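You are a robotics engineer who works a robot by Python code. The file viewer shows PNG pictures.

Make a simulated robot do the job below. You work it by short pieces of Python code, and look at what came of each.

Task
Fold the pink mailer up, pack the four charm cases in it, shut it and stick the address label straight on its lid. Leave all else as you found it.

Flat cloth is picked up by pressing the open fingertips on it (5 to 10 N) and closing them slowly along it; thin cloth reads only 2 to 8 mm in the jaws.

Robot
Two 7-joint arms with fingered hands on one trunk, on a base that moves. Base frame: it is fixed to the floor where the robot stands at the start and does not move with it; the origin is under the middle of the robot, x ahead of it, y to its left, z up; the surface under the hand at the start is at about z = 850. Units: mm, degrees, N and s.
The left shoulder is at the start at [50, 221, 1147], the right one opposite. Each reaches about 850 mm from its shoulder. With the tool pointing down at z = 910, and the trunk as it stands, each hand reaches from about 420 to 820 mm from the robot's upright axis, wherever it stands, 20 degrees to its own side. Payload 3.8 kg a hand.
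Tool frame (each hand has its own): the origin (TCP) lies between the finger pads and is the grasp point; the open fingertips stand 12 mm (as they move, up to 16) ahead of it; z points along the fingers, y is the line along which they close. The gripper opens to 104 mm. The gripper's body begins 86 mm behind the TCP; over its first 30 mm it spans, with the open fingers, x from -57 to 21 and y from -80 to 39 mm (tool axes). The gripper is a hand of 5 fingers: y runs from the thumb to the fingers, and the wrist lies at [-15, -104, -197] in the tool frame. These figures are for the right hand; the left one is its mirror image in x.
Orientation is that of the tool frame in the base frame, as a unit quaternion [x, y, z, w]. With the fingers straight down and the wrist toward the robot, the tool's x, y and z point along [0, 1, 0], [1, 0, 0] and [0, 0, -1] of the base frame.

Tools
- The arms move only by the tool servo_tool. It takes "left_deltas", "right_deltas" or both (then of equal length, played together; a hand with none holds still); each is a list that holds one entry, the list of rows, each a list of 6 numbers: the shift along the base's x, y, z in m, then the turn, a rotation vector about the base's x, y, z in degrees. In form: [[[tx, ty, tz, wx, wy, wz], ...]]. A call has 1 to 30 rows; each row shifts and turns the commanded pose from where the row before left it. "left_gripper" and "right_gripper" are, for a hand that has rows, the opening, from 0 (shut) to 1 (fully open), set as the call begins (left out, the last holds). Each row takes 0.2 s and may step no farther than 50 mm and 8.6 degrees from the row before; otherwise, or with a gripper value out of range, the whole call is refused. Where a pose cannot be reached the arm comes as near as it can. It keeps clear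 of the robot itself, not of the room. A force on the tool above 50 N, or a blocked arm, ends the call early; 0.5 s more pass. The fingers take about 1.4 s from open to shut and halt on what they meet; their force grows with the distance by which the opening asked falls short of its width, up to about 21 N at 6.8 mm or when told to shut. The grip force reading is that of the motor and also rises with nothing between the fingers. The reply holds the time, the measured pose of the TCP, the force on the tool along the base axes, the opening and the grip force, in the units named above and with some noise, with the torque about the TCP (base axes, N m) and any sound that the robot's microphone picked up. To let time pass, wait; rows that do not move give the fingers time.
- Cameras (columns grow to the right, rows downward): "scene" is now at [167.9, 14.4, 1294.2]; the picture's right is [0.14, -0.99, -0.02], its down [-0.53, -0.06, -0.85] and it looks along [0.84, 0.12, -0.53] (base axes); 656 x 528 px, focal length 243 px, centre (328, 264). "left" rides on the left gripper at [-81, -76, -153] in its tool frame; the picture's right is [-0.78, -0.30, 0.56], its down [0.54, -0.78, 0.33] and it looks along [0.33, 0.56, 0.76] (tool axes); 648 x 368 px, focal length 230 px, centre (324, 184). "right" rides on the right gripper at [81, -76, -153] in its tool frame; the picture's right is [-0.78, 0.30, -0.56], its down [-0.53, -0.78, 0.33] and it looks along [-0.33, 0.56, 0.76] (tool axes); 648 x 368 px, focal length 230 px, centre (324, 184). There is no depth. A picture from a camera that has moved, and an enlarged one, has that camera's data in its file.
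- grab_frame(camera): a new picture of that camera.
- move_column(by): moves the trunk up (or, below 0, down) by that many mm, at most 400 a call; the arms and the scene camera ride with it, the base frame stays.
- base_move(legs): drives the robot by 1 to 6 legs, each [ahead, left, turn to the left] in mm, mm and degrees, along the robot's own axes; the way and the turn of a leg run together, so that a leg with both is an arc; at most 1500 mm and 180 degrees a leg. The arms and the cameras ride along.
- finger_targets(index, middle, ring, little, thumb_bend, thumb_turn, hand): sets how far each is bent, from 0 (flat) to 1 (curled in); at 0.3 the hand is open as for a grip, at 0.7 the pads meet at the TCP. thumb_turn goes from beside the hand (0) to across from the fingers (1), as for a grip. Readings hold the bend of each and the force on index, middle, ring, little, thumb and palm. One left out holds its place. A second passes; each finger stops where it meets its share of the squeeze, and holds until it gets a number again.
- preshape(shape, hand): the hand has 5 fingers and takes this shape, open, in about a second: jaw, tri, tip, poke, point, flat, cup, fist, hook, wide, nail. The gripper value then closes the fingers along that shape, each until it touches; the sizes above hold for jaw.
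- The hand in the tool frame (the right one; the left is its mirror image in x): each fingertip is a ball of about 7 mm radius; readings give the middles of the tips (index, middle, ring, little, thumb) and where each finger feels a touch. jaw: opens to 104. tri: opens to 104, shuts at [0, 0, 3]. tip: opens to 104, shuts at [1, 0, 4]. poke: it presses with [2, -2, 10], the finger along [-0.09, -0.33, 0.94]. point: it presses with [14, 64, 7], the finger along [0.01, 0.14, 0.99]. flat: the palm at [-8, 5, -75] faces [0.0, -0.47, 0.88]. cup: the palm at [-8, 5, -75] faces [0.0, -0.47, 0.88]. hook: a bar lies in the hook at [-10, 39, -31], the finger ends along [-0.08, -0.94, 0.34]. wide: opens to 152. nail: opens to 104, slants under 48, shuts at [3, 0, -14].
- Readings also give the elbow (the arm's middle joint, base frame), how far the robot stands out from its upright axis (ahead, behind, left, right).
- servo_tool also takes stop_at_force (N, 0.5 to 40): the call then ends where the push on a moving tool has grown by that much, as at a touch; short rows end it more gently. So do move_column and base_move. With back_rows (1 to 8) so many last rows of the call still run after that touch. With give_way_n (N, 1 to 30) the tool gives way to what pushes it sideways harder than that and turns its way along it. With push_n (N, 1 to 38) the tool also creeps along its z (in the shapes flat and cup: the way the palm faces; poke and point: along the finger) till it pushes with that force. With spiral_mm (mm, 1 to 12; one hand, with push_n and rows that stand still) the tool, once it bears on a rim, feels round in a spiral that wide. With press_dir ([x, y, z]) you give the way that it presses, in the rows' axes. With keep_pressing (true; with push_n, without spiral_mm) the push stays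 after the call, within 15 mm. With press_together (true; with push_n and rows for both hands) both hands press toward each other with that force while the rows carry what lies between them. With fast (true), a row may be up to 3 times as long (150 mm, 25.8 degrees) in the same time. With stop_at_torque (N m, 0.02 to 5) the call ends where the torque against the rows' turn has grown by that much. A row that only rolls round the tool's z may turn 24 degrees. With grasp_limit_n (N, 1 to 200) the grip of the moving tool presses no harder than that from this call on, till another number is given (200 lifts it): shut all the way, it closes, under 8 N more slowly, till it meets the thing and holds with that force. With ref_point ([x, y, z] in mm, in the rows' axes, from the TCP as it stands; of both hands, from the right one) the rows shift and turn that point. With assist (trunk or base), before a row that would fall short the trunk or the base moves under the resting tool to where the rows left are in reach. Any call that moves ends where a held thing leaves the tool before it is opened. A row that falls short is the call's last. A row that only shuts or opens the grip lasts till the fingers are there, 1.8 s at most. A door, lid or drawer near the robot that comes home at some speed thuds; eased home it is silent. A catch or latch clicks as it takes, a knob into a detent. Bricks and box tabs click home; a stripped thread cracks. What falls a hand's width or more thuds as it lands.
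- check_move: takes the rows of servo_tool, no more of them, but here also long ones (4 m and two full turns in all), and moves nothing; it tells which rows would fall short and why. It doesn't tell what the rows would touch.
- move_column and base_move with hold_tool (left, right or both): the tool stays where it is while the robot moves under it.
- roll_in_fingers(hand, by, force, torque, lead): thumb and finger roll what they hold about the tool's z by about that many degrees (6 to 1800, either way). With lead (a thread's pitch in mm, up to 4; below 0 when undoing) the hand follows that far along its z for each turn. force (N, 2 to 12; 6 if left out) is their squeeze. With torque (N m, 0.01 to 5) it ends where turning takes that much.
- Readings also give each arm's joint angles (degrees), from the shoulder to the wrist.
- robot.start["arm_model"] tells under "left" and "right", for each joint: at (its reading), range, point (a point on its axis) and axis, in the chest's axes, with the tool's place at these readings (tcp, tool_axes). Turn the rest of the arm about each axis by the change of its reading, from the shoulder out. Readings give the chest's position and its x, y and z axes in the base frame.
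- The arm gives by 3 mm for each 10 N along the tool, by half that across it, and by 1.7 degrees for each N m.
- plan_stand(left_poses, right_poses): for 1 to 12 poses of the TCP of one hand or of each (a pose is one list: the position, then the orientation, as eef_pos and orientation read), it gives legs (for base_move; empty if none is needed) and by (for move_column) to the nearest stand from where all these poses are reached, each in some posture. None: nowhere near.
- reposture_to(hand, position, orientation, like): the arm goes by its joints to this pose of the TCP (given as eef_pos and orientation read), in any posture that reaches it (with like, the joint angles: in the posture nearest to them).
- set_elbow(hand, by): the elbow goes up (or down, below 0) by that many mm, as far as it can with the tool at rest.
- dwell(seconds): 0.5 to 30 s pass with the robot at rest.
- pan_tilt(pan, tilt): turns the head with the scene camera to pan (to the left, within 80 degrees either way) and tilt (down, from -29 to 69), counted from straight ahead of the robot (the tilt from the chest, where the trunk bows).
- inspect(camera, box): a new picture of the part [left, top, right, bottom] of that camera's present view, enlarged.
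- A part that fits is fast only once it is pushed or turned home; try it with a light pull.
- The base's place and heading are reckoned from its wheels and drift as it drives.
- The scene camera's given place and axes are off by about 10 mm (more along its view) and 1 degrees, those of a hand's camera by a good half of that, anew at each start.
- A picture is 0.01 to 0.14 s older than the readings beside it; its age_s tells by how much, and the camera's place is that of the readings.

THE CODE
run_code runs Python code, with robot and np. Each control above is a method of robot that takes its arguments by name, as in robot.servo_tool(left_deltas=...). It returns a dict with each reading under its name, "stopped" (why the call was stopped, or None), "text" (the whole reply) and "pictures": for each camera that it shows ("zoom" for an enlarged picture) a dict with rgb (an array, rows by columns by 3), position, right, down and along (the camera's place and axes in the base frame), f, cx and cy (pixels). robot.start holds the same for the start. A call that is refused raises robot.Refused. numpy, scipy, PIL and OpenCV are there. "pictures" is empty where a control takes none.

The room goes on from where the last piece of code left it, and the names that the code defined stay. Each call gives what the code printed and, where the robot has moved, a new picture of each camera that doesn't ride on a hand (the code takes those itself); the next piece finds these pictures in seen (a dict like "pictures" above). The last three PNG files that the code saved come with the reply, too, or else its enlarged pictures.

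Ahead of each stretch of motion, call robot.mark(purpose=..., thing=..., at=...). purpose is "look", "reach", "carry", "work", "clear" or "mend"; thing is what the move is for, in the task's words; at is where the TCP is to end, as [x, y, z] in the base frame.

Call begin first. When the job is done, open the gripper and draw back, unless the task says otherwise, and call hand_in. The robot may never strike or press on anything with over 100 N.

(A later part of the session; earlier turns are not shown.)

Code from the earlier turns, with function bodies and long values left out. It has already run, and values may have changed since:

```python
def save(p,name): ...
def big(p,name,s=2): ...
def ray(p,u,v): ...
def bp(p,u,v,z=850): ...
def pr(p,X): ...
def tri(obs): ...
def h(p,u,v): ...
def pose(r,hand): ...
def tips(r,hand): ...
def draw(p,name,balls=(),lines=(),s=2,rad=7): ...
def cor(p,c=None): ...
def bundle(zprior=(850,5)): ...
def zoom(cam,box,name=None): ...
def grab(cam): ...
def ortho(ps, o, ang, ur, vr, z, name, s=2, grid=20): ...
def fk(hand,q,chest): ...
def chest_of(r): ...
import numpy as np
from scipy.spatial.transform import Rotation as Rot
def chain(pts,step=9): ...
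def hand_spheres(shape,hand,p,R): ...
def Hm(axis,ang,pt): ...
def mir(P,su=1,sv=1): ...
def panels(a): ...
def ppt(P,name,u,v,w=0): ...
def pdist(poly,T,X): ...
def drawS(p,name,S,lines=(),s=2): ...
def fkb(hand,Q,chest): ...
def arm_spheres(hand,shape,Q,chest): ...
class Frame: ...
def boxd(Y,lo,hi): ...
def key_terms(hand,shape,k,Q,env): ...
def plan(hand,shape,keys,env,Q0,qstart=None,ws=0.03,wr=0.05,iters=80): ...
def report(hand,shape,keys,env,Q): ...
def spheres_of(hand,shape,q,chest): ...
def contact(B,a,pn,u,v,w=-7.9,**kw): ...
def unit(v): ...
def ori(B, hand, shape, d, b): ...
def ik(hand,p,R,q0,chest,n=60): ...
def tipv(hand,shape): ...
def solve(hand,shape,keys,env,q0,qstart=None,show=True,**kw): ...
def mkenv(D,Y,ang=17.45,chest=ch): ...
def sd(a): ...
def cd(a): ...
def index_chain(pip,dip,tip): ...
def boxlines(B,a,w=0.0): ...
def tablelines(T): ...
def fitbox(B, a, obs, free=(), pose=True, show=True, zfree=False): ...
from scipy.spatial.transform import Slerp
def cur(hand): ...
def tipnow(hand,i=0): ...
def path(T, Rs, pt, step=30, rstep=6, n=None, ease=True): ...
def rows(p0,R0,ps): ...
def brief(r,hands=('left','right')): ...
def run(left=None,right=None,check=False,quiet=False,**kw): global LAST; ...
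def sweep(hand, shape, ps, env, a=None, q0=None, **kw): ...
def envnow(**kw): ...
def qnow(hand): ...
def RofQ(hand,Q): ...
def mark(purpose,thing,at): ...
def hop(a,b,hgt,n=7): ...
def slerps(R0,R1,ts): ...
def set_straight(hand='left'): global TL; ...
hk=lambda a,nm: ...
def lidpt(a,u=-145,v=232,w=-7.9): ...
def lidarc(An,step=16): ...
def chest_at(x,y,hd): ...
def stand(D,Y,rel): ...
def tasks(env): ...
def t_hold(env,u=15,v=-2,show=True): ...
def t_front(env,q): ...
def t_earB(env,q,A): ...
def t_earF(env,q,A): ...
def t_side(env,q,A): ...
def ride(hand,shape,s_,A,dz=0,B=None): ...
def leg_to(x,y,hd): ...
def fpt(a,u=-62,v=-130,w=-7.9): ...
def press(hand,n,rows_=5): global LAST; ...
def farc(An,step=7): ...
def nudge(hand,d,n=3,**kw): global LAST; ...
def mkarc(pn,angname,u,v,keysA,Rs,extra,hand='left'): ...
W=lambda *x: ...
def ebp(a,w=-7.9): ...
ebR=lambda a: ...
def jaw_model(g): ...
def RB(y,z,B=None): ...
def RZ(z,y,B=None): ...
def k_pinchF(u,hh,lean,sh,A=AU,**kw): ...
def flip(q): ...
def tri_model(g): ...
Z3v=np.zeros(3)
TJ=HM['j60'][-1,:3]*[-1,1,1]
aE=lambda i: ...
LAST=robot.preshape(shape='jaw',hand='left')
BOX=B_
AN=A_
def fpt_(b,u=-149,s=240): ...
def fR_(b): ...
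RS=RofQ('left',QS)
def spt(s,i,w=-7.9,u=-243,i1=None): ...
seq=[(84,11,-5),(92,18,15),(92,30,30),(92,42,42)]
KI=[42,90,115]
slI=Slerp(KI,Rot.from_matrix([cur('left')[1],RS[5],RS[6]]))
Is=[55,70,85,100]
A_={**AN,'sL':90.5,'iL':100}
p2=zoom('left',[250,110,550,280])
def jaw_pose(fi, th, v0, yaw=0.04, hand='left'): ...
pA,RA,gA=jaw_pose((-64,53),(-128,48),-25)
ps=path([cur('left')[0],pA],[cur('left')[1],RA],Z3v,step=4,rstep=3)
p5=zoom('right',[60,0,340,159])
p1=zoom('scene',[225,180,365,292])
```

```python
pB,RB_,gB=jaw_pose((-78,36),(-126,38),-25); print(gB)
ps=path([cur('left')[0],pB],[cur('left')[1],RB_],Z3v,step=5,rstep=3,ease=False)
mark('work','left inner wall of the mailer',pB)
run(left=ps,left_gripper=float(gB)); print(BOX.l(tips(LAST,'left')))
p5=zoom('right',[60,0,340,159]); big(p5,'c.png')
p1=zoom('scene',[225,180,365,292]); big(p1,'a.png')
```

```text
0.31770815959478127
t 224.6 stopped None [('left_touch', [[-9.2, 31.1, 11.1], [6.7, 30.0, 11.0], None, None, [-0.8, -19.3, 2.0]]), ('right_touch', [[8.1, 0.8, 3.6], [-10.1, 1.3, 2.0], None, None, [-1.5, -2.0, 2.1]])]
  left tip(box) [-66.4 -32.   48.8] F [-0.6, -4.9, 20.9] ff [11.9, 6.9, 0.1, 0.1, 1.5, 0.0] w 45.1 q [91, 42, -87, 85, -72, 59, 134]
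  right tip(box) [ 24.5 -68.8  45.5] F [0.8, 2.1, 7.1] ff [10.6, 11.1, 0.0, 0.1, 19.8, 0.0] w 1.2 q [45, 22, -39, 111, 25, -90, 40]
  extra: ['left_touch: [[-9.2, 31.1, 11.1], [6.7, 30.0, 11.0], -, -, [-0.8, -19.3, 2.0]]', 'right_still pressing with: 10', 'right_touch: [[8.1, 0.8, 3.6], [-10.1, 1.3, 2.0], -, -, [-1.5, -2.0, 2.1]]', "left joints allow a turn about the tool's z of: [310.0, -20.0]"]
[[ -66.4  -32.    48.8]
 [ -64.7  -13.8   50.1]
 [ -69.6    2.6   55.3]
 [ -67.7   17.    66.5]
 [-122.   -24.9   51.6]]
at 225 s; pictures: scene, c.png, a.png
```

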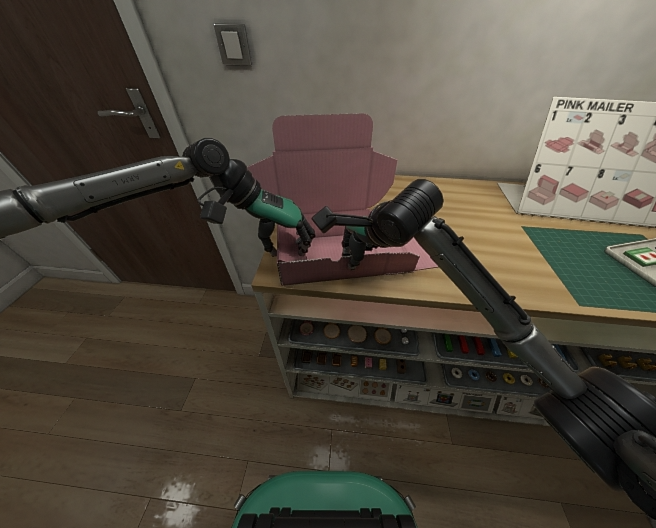

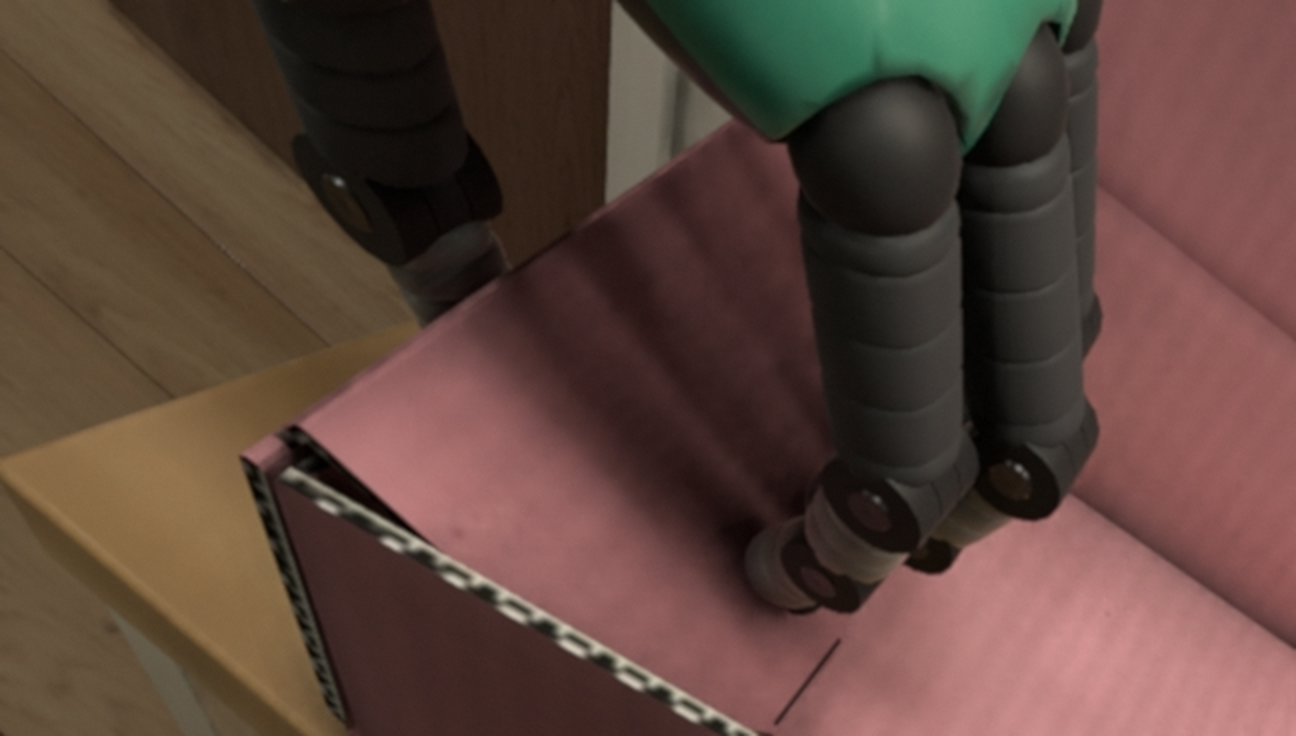

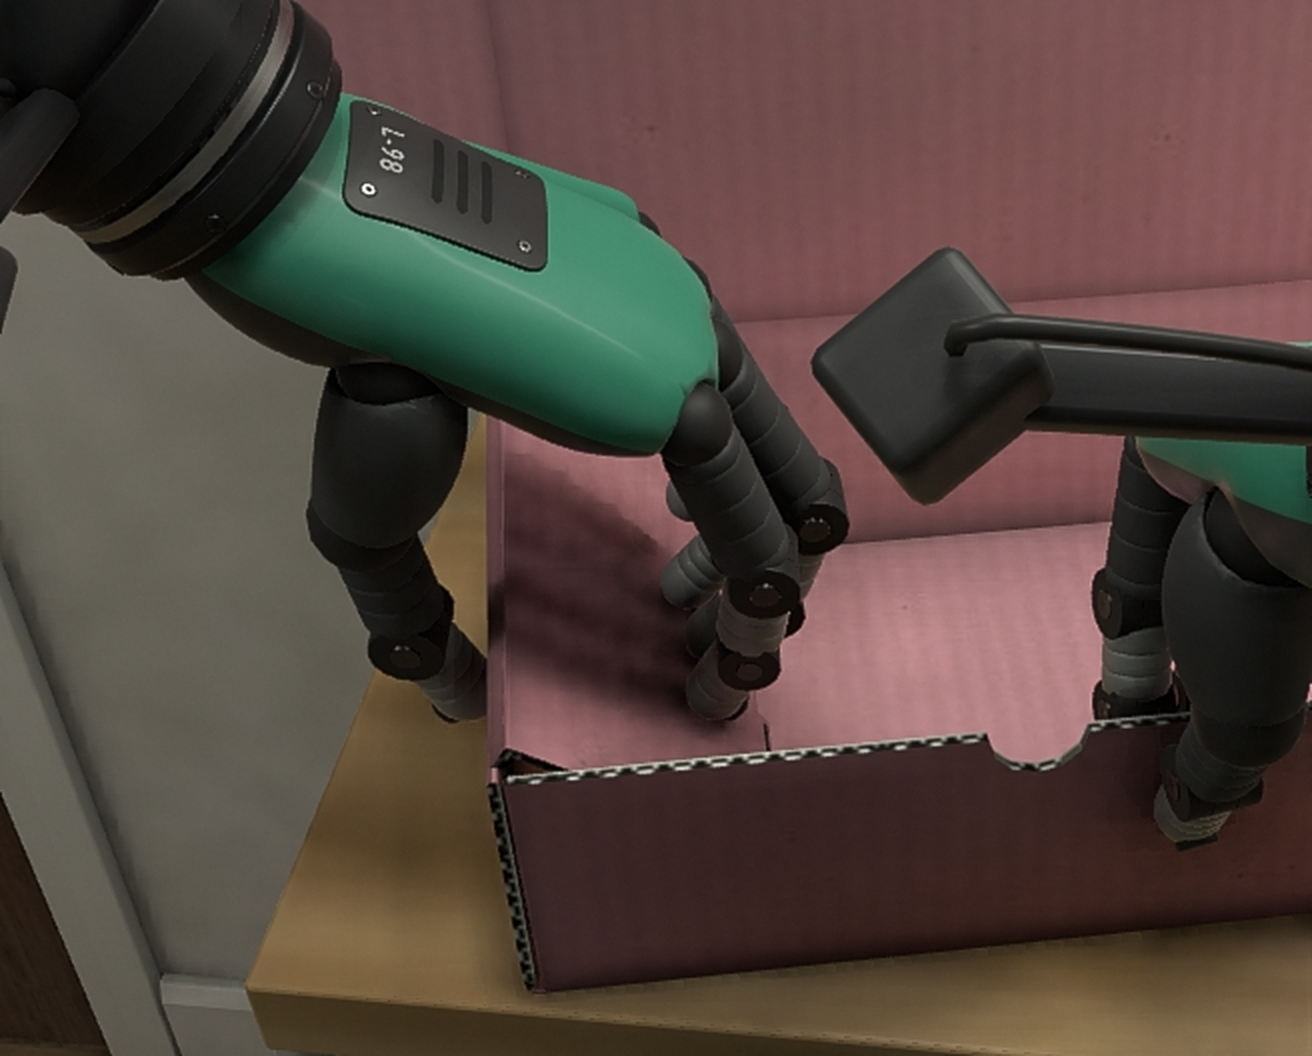

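```python
p5=zoom('right',[90,75,170,120]); big(p5,'c.png')
p1=zoom('scene',[268,245,308,277]); big(p1,'a.png')
p2=grab('left'); draw(p2,'b.png',[],boxlines(BOX,{**AN,'B':89,'sL':90.5,'iL':128,'i1L':25}))
```

```text
at 225 s; pictures: c.png, a.png, b.png
```

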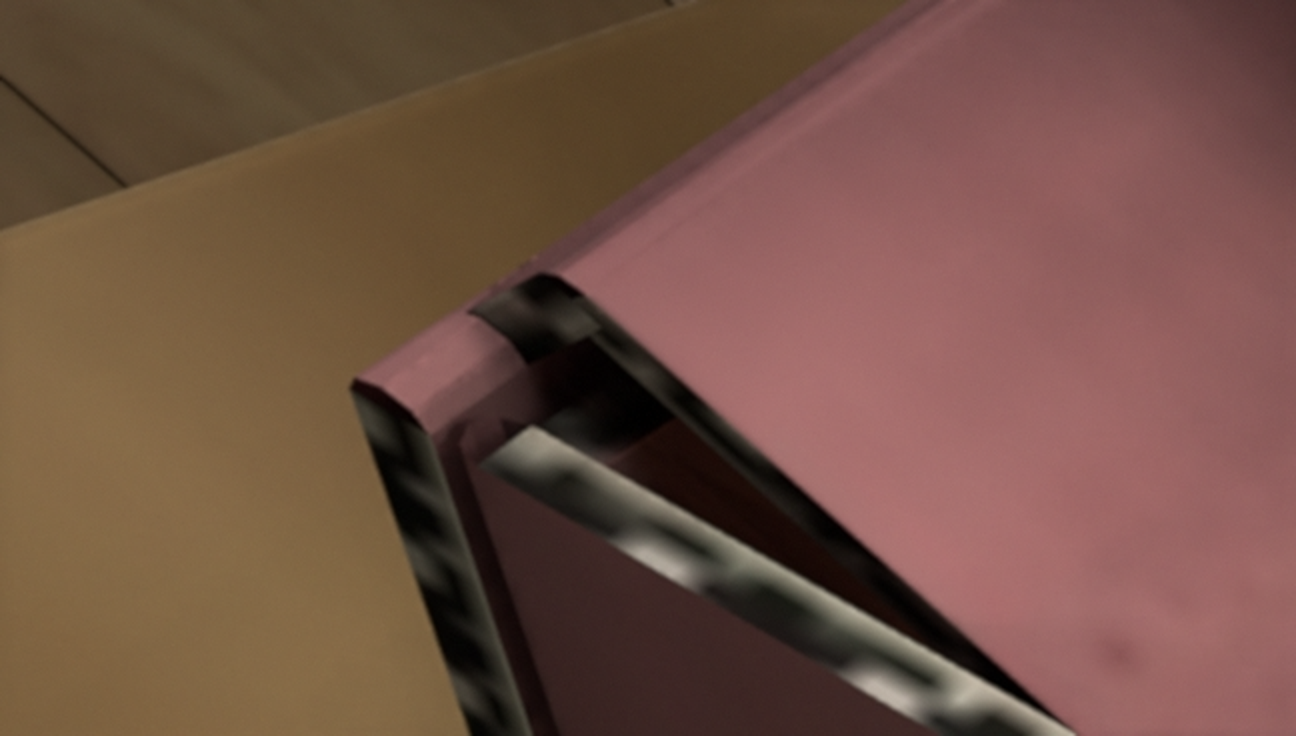

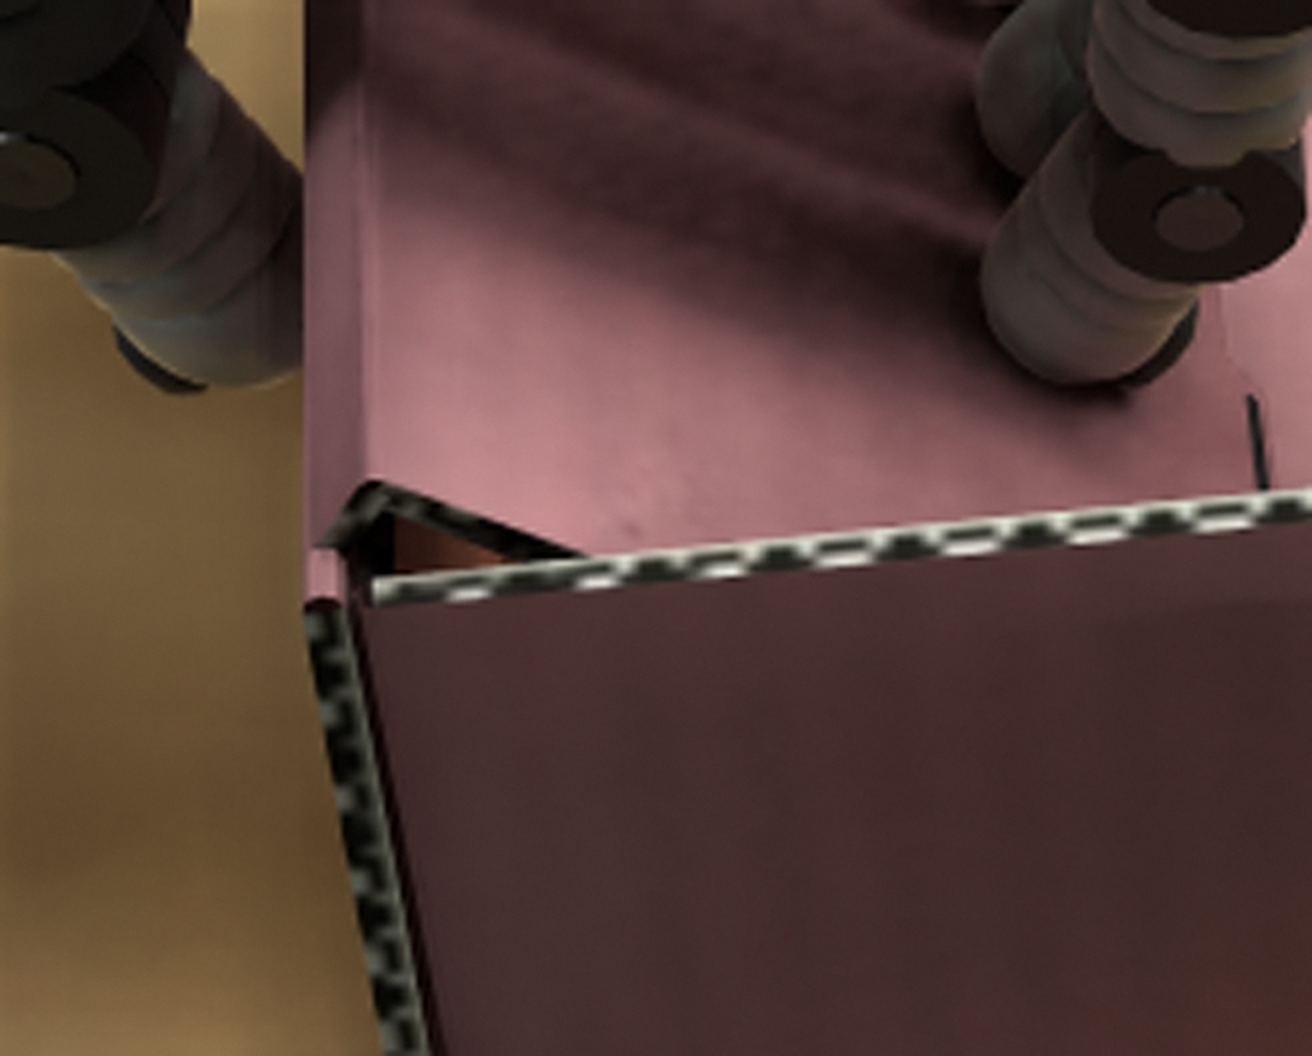

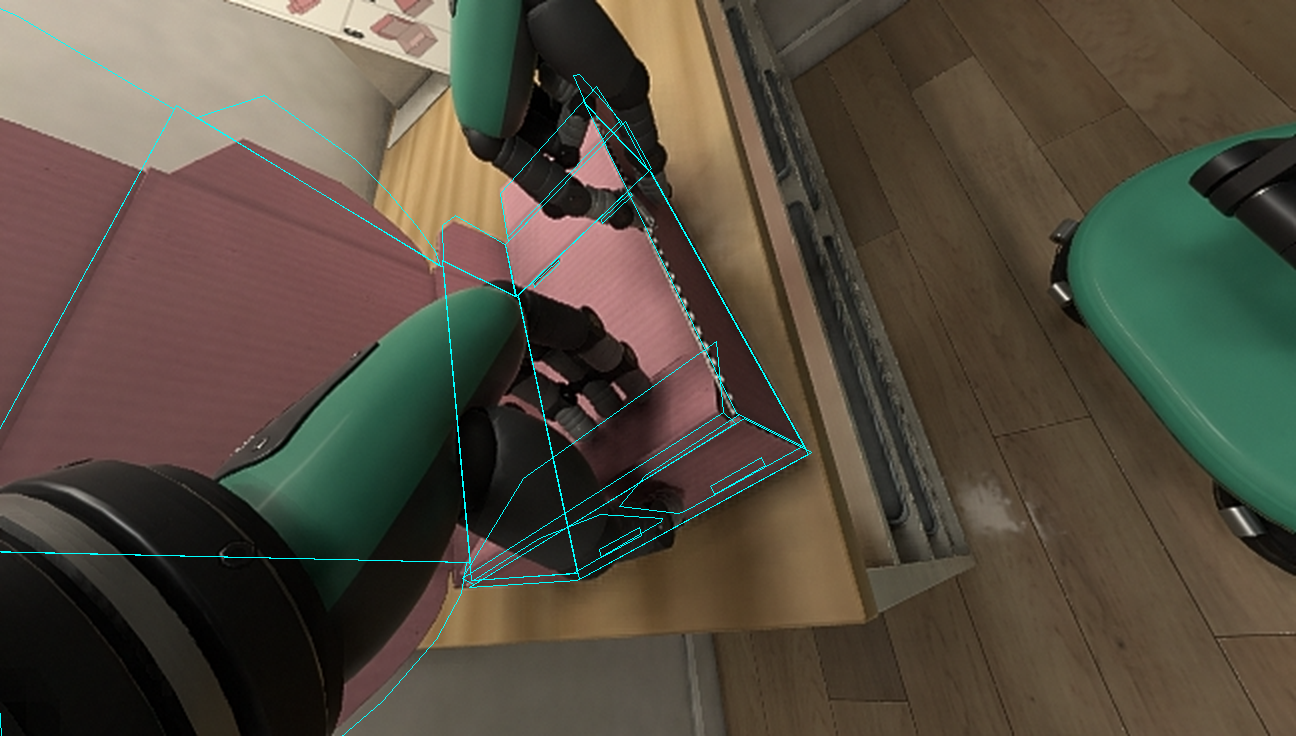

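```python
obs=[(p2,148,169,'lid',104.5,287.5,0),(p2,243,139,'fR',164,260,0),(p2,441,229,'eBR',157,139,0)]
_,A_=fitbox(BOX,{**AN,'B':82},obs,free=['B'],pose=False)
print('cmd',BOX.l(pB),'meas',BOX.l(cur('left')[0]),LAST['left_fingertips'])
def fbox(hand): return BOX.R.T@np.array(LAST.get(hand+'_mean force') or LAST[hand+'_contact_force'],float)
mark('mend','left inner wall of the mailer',cur('left')[0]+BOX.R@[3,0,6])
nudge('left',(3,0,6),3); print(BOX.l(tips(LAST,'left')),fbox('left'),LAST['left_fingertips'])
```

```text
box [432.3 575.2 850.9] 21.01 {'B': 78.4} res [1.7 0.7 7.1]
cmd [-101.7  -25.3   43.5] meas [-96.5 -25.2  53.7] [[-7.0, 30.2, 4.1], [11.2, 31.8, 3.6], [27.9, 26.9, -0.7], [42.8, 28.6, -11.2], [0.2, -25.5, 2.6]]
t 225.4 stopped None [('left_touch', [[-8.8, 29.4, 10.9], [6.5, 30.6, 11.2], None, None, [-0.5, -21.5, 1.8]]), ('right_touch', [[8.0, 1.1, 4.3], [-10.2, 1.7, 1.9], None, None, [-0.1, -2.5, 1.7]])]
  left tip(box) [-66.1 -31.5  48.7] F [-1.8, -1.8, 11.6] ff [7.7, 4.1, 0.0, 0.0, 2.3, 0.1] w 45.0 q [91, 42, -87, 85, -72, 59, 134]
  extra: ['left_touch: [[-8.8, 29.4, 10.9], [6.5, 30.6, 11.2], -, -, [-0.5, -21.5, 1.8]]', 'right_still pressing with: 10', 'right_touch: [[8.0, 1.1, 4.3], [-10.2, 1.7, 1.9], -, -, [-0.1, -2.5, 1.7]]', "left joints allow a turn about the tool's z of: [90.0, -20.0]"]
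[[ -66.1  -31.5   48.7]
 [ -64.5  -13.4   50. ]
 [ -69.3    3.1   55.1]
 [ -67.4   17.6   66.2]
 [-123.8  -25.4   52.5]] [ 1.  -2.3 11.6] [[-7.0, 30.2, 4.1], [11.2, 31.8, 3.6], [27.9, 26.9, -0.7], [42.8, 28.6, -11.2], [-0.7, -27.6, 1.8]]
at 225 s; pictures: scene
```

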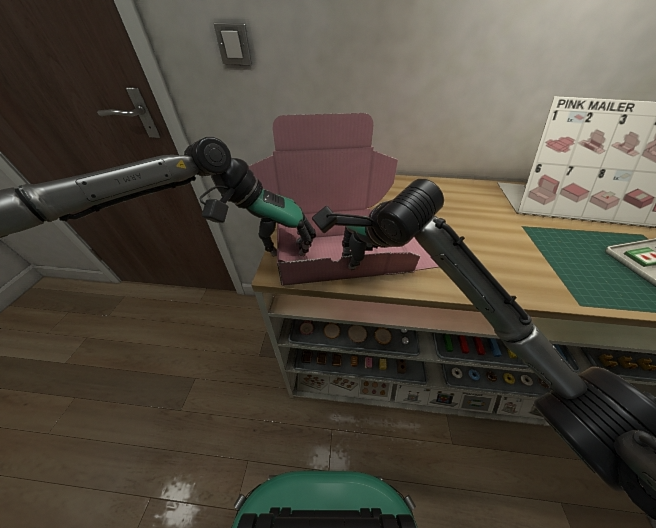

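```python
AN.update(B=78.4,sL=91,iL=128,i1L=35)
othL=spheres_of('left','j45',qnow('left'),chest_of(LAST)); envR=envnow(other=othL)
def ebR_pt(b,u=160,s=117): return BOX.w(ppt(panels({**AN,'B':b}),'eBR',u,s,0))
for lean in (40,50):
    ks=[dict(P=panels({**AN,'B':b}),tip=ebR_pt(b),pt=(0,0,3),R=RB((0,cd(t),sd(t)),(-sd(lean),0,-cd(lean))),wR=1.5,shape=sh,ignore=('eBR',) if sh=='t0' else (),name='B%d %s'%(b,sh)) for b,sh,t in ((78.4,'t50',-5),(78.4,'t0',-5),(90,'t0',0))]
    QR=solve('right','t0',ks,envR,qnow('right'))
RE_=RB((0,cd(-4),sd(-4)),(-sd(45),0,-cd(45)))
pe=ebR_pt(78.4)-RE_@[0,0,3]; print(BOX.l(pe))
pc,Rc=cur('right'); c_=BOX.l(pc)
T=[pc,W(c_[0]+1,c_[1],78),W(70,-55,105),W(175,5,105),W(222,62,92),W(205,82,76),pe]
ps=path(T,slerps(Rc,RE_,[0,0,0.15,0.65,0.95,1,1]),Z3v,step=[14,28,36,32,22,16])
qs=sweep('right','t50',ps,envR,a=AN)
run(right=ps,check=True)
```

```text
right t0 cost 0.3
B78 t50  [86, 32, -85, 46, 123, -47, 3] tip [160, 83, 42] z [-0.64, -0.07, -0.76] y [0.0, 1.0, -0.09] eBR:16 table:24 sR:35
B78 t0   [86, 32, -85, 46, 123, -47, 3] tip [160, 83, 42] z [-0.64, -0.07, -0.76] y [0.0, 1.0, -0.09] sR:30 fR:30 B:33
B90 t0   [84, 38, -85, 56, 122, -40, 3] tip [160, 74, 43] z [-0.64, -0.0, -0.77] y [-0.0, 1.0, -0.0] sR:29 fR:31 B:33
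right t0 cost 0.4
B78 t50  [83, 30, -84, 39, 137, -49, -6] tip [160, 83, 42] z [-0.77, -0.06, -0.64] y [0.0, 1.0, -0.09] eBR:17 table:23 iR:34
B78 t0   [83, 30, -84, 39, 137, -49, -6] tip [160, 83, 42] z [-0.77, -0.06, -0.64] y [0.0, 1.0, -0.09] sR:29 table:31 fR:33
B90 t0   [81, 36, -83, 50, 137, -43, -8] tip [160, 74, 43] z [-0.77, -0.0, -0.64] y [-0.0, 1.0, -0.0] sR:28 iR:33 table:33
[162.1  82.8  44.2]
right sweep 16 [('-ikerr', (-0.0, 15)), ('F', (11.7, 0)), ('eBR', (16.5, 15)), ('table', (24.1, 15)), ('eFR', (25.2, 5)), ('sR', (34.4, 15))] q end [68, 24, -37, 44, 87, -61, 4]
rows 16 max step {'right': (np.float64(36.3), np.float64(5.6))}
['every row is in reach']
at 225 s; pictures: scene
```

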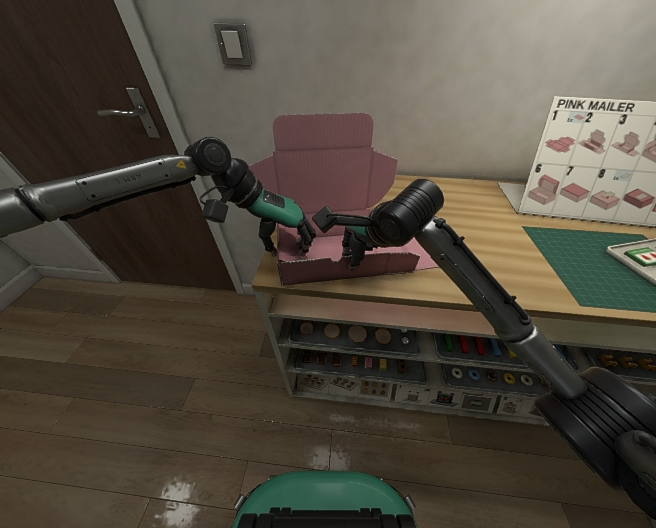

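```python
mark('mend','back wall of the mailer',pe)
LAST=robot.servo_tool(right_deltas=[[[0,0,0.002,0,0,0.],[0,0,0.002,0,0,0.],[0,0,0.002,0,0,0.]]],right_gripper=0.5); brief(LAST); print(fbox('left'),BOX.l(cur('right')[0]))
p1=zoom('scene',[255,225,335,289]); draw(p1,'a.png',[],boxlines(BOX,AN))
```

```text
t 226.5 stopped None [('left_touch', [[-9.1, 30.2, 11.1], [6.7, 29.9, 10.7], None, None, [-0.6, -20.6, 2.0]])]
  left tip(box) [-65.9 -31.2  48.5] F [-2.7, -2.9, 11.6] ff [7.5, 4.2, 0.1, 0.0, 2.5, 0.1] w 45.3 q [91, 41, -87, 84, -72, 60, 134]
  right tip(box) [ 25.9 -53.5  46.1] F [0.3, -0.2, -0.1] ff [0.0, 0.0, 0.0, 0.0, 0.0, 0.0] w 26.8 q [45, 22, -39, 111, 25, -91, 40]
  extra: ['left_touch: [[-9.1, 30.2, 11.1], [6.7, 29.9, 10.7], -, -, [-0.6, -20.6, 2.0]]', "right joints allow a turn about the tool's z of: [40.0, -200.0]"]
[ 1.7 -3.6 11.6] [ 35.5 -74.4  48.8]
at 227 s; pictures: scene, a.png
```

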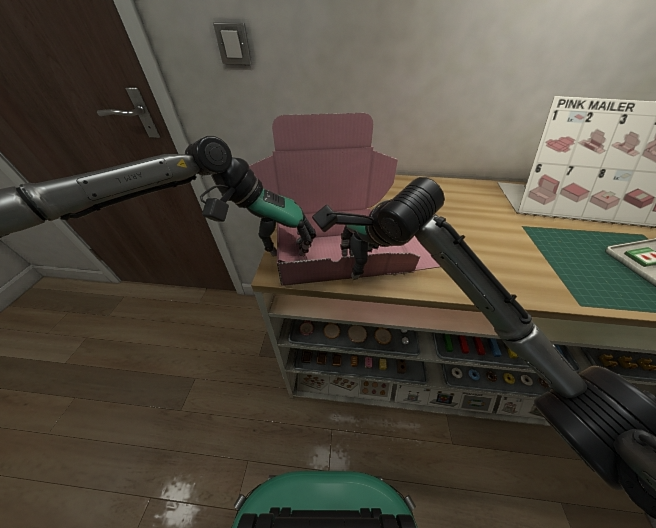

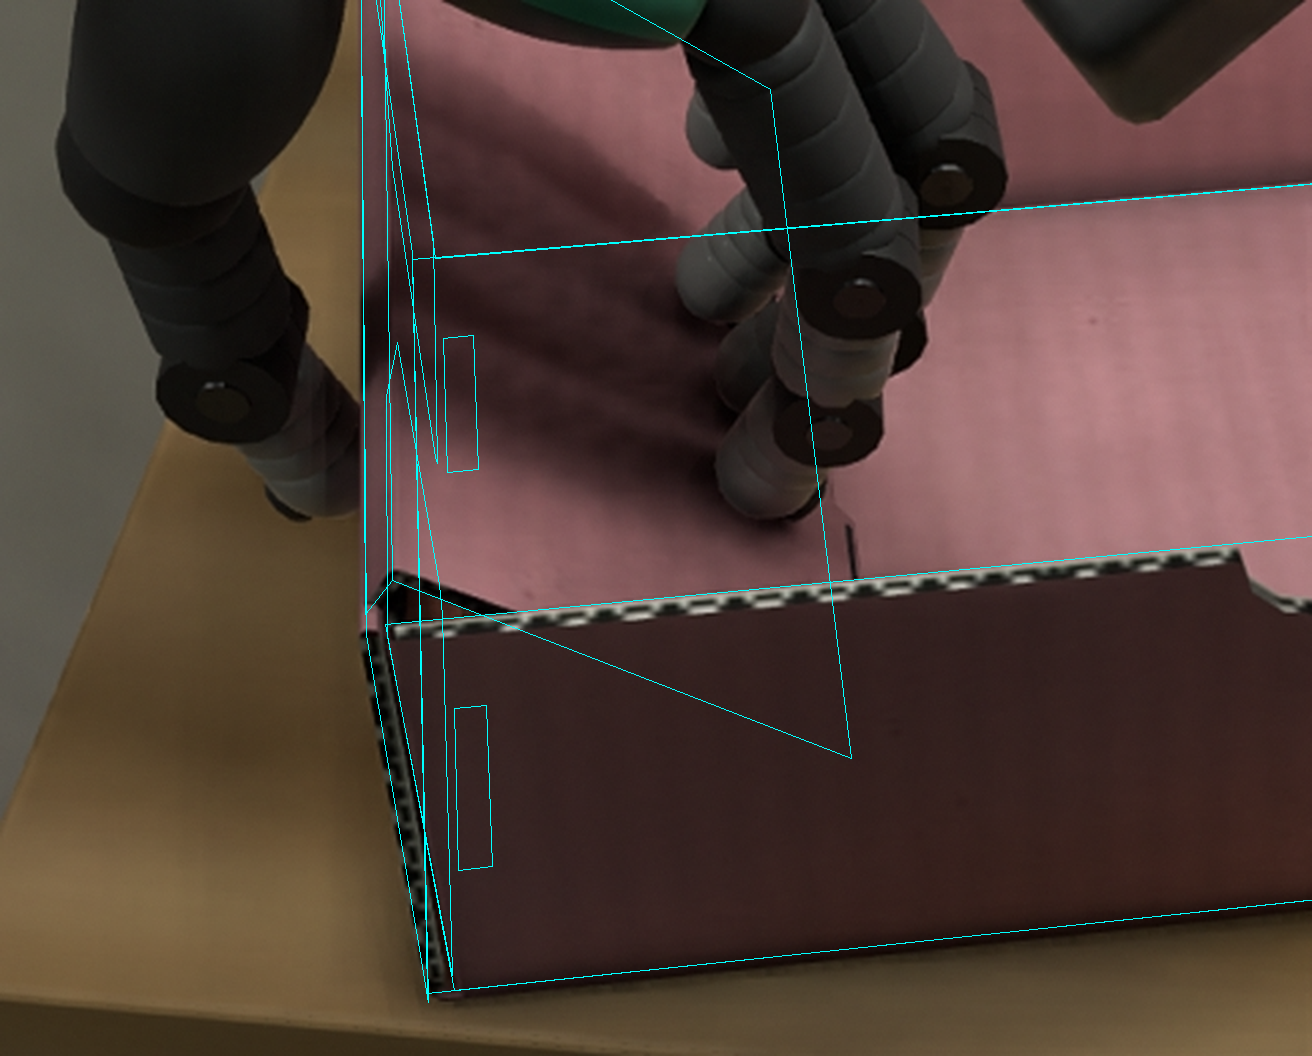

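```python
pc,Rc=cur('right'); T[0]=pc
ps=path(T,slerps(Rc,RE_,[0,0,0.15,0.65,0.95,1,1]),Z3v,step=[14,28,36,32,22,16])
run(right=ps)
p5=grab('right'); draw(p5,'c.png',tips(LAST,'right'),boxlines(BOX,AN))
p1=zoom('scene',[250,180,450,340]); draw(p1,'a.png',tips(LAST,'right'),boxlines(BOX,AN))
```

```text
t 230.4 stopped None [('left_touch', [[-8.8, 30.0, 11.1], [7.6, 29.7, 10.8], None, None, [-1.2, -21.0, 1.2]])]
  left tip(box) [-66.  -31.1  48. ] F [-2.2, -2.9, 12.1] ff [6.9, 4.1, 0.0, 0.1, 2.1, 0.0] w 45.1 q [91, 41, -87, 85, -72, 60, 134]
  right tip(box) [152.4 117.6  47.1] F [-0.4, -0.1, -0.3] ff [0.1, 0.0, 0.0, 0.1, 0.1, 0.0] w 52.1 q [63, 14, -11, 45, 61, -70, 2]
  extra: ['left_touch: [[-8.8, 30.0, 11.1], [7.6, 29.7, 10.8], -, -, [-1.2, -21.0, 1.2]]', "right joints allow a turn about the tool's z of: [60.0, -20.0]"]
at 230 s; pictures: scene, c.png, a.png
```

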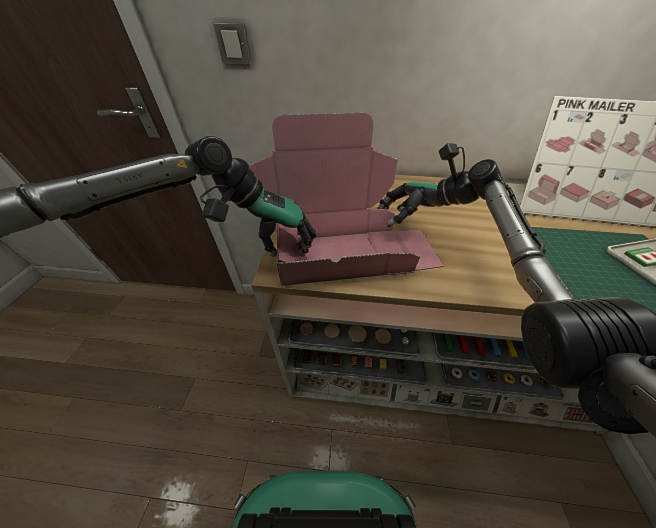

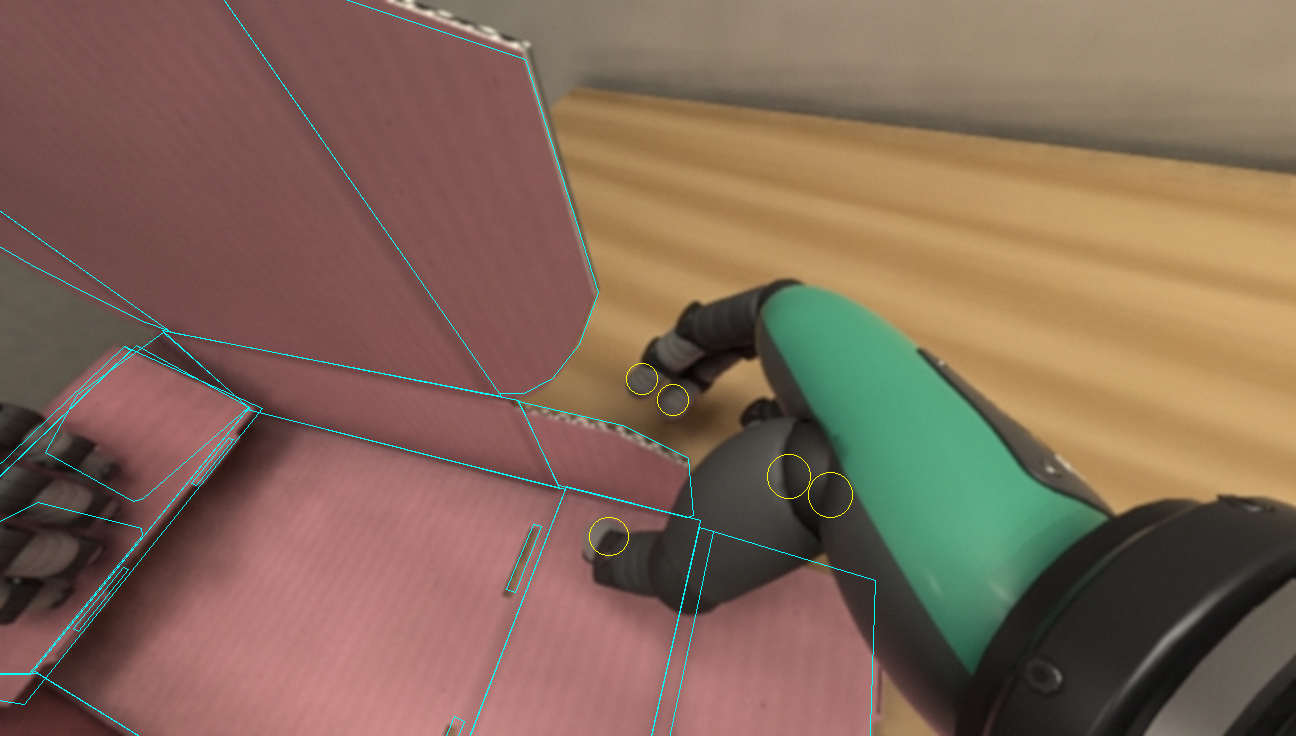

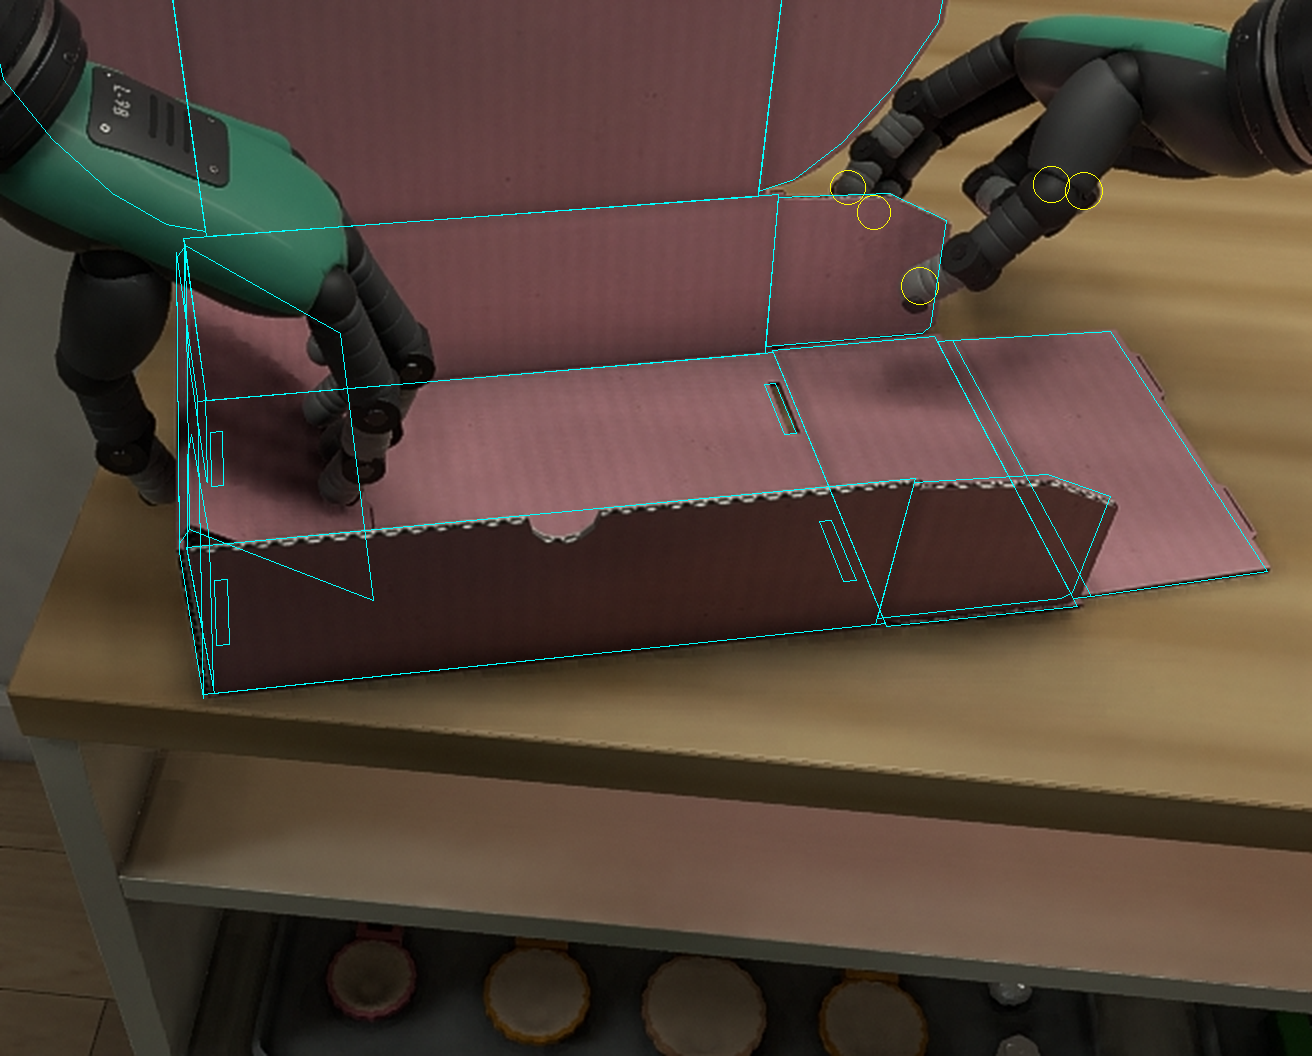

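```python
nudge('right',(-7,0,0),2,right_gripper=0.25)
LAST=robot.servo_tool(right_deltas=[[[0.]*6]],right_gripper=0.0); brief(LAST,['right']); print(BOX.l(tips(LAST,'right')))
press('right',5,3)
nudge('left',(2,0,4),2); print(BOX.l(tips(LAST,'left')),fbox('left'))
```

```text
t 231.5 stopped None [('left_touch', [[-8.8, 30.3, 11.0], [6.7, 30.3, 11.0], None, None, [-1.4, -20.6, 1.7]])]
  right tip(box) [146.1  99.3  47.9] F [-0.2, 0.2, 0.2] ff [0.0, 0.0, 0.0, 0.1, 0.1, 0.0] w 25.9 q [63, 14, -11, 46, 61, -70, 2]
  extra: ['left_touch: [[-8.8, 30.3, 11.0], [6.7, 30.3, 11.0], -, -, [-1.4, -20.6, 1.7]]', "right joints allow a turn about the tool's z of: [60.0, -20.0]"]
t 233.9 stopped None [('left_touch', [[-9.8, 29.6, 11.3], [6.7, 29.9, 10.9], None, None, [-0.9, -21.1, 1.8]]), ('right_touch', [[11.0, 1.5, 2.9], [-5.8, 0.4, 2.5], None, None, [1.1, -2.6, 3.4]])]
  right tip(box) [143.2  88.9  49.9] F [0.6, -0.2, -0.3] ff [12.6, 8.1, 0.1, 0.1, 19.4, 0.0] w 0.0 q [62, 14, -11, 46, 61, -70, 3]
  extra: ['left_mean force: [-2.06, -2.01, 12.1]', 'left_touch: [[-9.8, 29.6, 11.3], [6.7, 29.9, 10.9], -, -, [-0.9, -21.1, 1.8]]', 'right_mean force: [0.22, 0.09, 0.15]', 'right_touch: [[11.0, 1.5, 2.9], [-5.8, 0.4, 2.5], -, -, [1.1, -2.6, 3.4]]', "right joints allow a turn about the tool's z of: [60.0, -20.0]"]
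[[143.2  88.9  49.9]
 [157.2  88.4  36.7]
 [216.1  79.6  73.3]
 [229.8  80.   69.3]
 [151.6  76.7  45.1]]
t 234.7 stopped None [('left_touch', [[-9.4, 30.2, 11.4], [7.1, 30.0, 10.8], None, None, [-0.7, -20.8, 2.0]]), ('right_touch', [[10.5, 0.2, 3.5], [-6.4, 0.2, 1.6], None, None, [2.2, -2.7, 2.7]])]
  right tip(box) [143.9  90.4  46. ] F [1.4, -0.5, 3.1] ff [12.2, 8.5, 0.0, 0.1, 20.2, 0.0] w 0.0 q [62, 14, -11, 46, 61, -70, 2]
  extra: ['left_mean force: [-1.77, -1.8, 11.55]', 'left_touch: [[-9.4, 30.2, 11.4], [7.1, 30.0, 10.8], -, -, [-0.7, -20.8, 2.0]]', 'right_mean force: [1.18, -0.7, 0.73]', 'right_still pressing with: 5', 'right_touch: [[10.5, 0.2, 3.5], [-6.4, 0.2, 1.6], -, -, [2.2, -2.7, 2.7]]', "right joints allow a turn about the tool's z of: [60.0, -20.0]"]
t 235.6 stopped None [('left_touch', [[-9.2, 29.5, 9.6], [7.4, 28.8, 11.6], None, None, [-1.2, -20.6, 2.2]]), ('right_touch', [[10.7, 0.9, 3.0], [-5.5, -0.1, 2.1], None, None, [2.4, -2.2, 2.2]])]
  left tip(box) [-65.  -30.9  48. ] F [0.4, 0.2, 5.9] ff [3.8, 2.3, 0.0, 0.1, 2.6, 0.1] w 44.9 q [92, 41, -87, 84, -72, 60, 135]
  extra: ['left_touch: [[-9.2, 29.5, 9.6], [7.4, 28.8, 11.6], -, -, [-1.2, -20.6, 2.2]]', 'right_still pressing with: 5', 'right_touch: [[10.7, 0.9, 3.0], [-5.5, -0.1, 2.1], -, -, [2.4, -2.2, 2.2]]', "left joints allow a turn about the tool's z of: [90.0, -20.0]"]
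[[ -65.   -30.9   48. ]
 [ -63.3  -12.7   49.1]
 [ -68.     3.8   54.2]
 [ -65.9   18.3   65.2]
 [-123.3  -24.6   52.6]] [-0.   0.4  5.9]
at 236 s; pictures: scene
```

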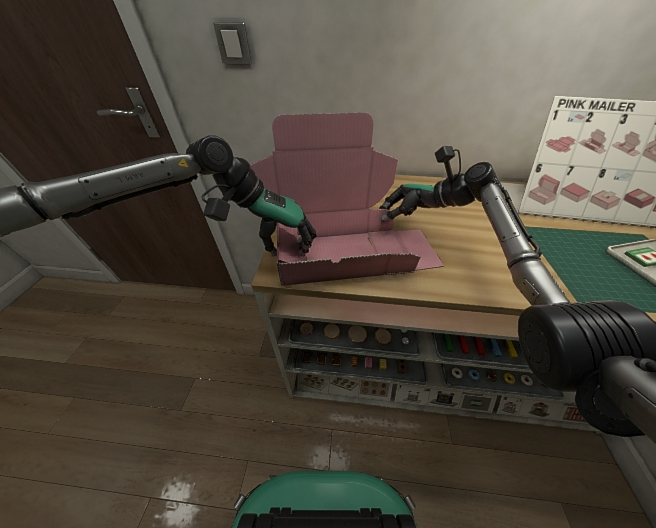

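```python
def hinge_rows(hand,pt,axis,ang,n):
    pc,Rc=cur(hand); ax=BOX.R@np.array(axis,float); o=BOX.w(pt)
    return [(o+Rot.from_rotvec(np.radians(ang*(i+1)/n)*ax).apply(pc-o),Rot.from_rotvec(np.radians(ang*(i+1)/n)*ax).as_matrix()@Rc) for i in range(n)]
ps=hinge_rows('right',(150,74,0),(1,0,0),11,6)
mark('mend','back wall of the mailer',ps[-1][0])
run(right=ps,push_n=7,press_dir=[0,0,-1],keep_pressing=True); print(BOX.l(tips(LAST,'left')),fbox('left'),fbox('right'),BOX.l(cur('right')[0]))
A_={**AN,'B':90}
p5=grab('right'); draw(p5,'c.png',[],boxlines(BOX,A_))
p1=zoom('scene',[250,180,450,340]); draw(p1,'a.png',[],boxlines(BOX,A_))
p2=grab('left'); draw(p2,'b.png',[],boxlines(BOX,A_))
```

```text
t 237.2 stopped None [('left_touch', [[-7.5, 29.0, 9.6], [6.7, 29.4, 10.9], None, None, [-0.9, -21.1, 2.2]]), ('right_touch', [[12.7, 4.8, 3.4], [-6.4, -0.6, 2.7], None, None, [2.9, -0.5, 3.0]])]
  left tip(box) [-66.1 -30.1  48. ] F [-1.4, 0.1, 6.5] ff [3.8, 1.8, 0.0, 0.0, 2.7, 0.0] w 44.6 q [92, 41, -87, 84, -73, 60, 135]
  right tip(box) [143.   85.5  47.8] F [5.6, -0.4, 5.4] ff [17.0, 5.5, 0.0, 0.0, 18.9, 0.1] w 0.0 q [53, 15, -7, 58, 64, -64, -3]
  extra: ['left_touch: [[-7.5, 29.0, 9.6], [6.7, 29.4, 10.9], -, -, [-0.9, -21.1, 2.2]]', 'right_still pressing with: 7', 'right_touch: [[12.7, 4.8, 3.4], [-6.4, -0.6, 2.7], -, -, [2.9, -0.5, 3.0]]', "right joints allow a turn about the tool's z of: [90.0, -30.0]"]
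[[ -66.1  -30.1   48. ]
 [ -63.3  -12.6   48.9]
 [ -68.     3.9   54. ]
 [ -65.9   18.4   65. ]
 [-123.3  -24.5   52.6]] [-0.6 -1.3  6.5] [2.4 5.1 5.4] [155.   78.3  41.7]
at 237 s; pictures: scene, c.png, a.png, b.png
```

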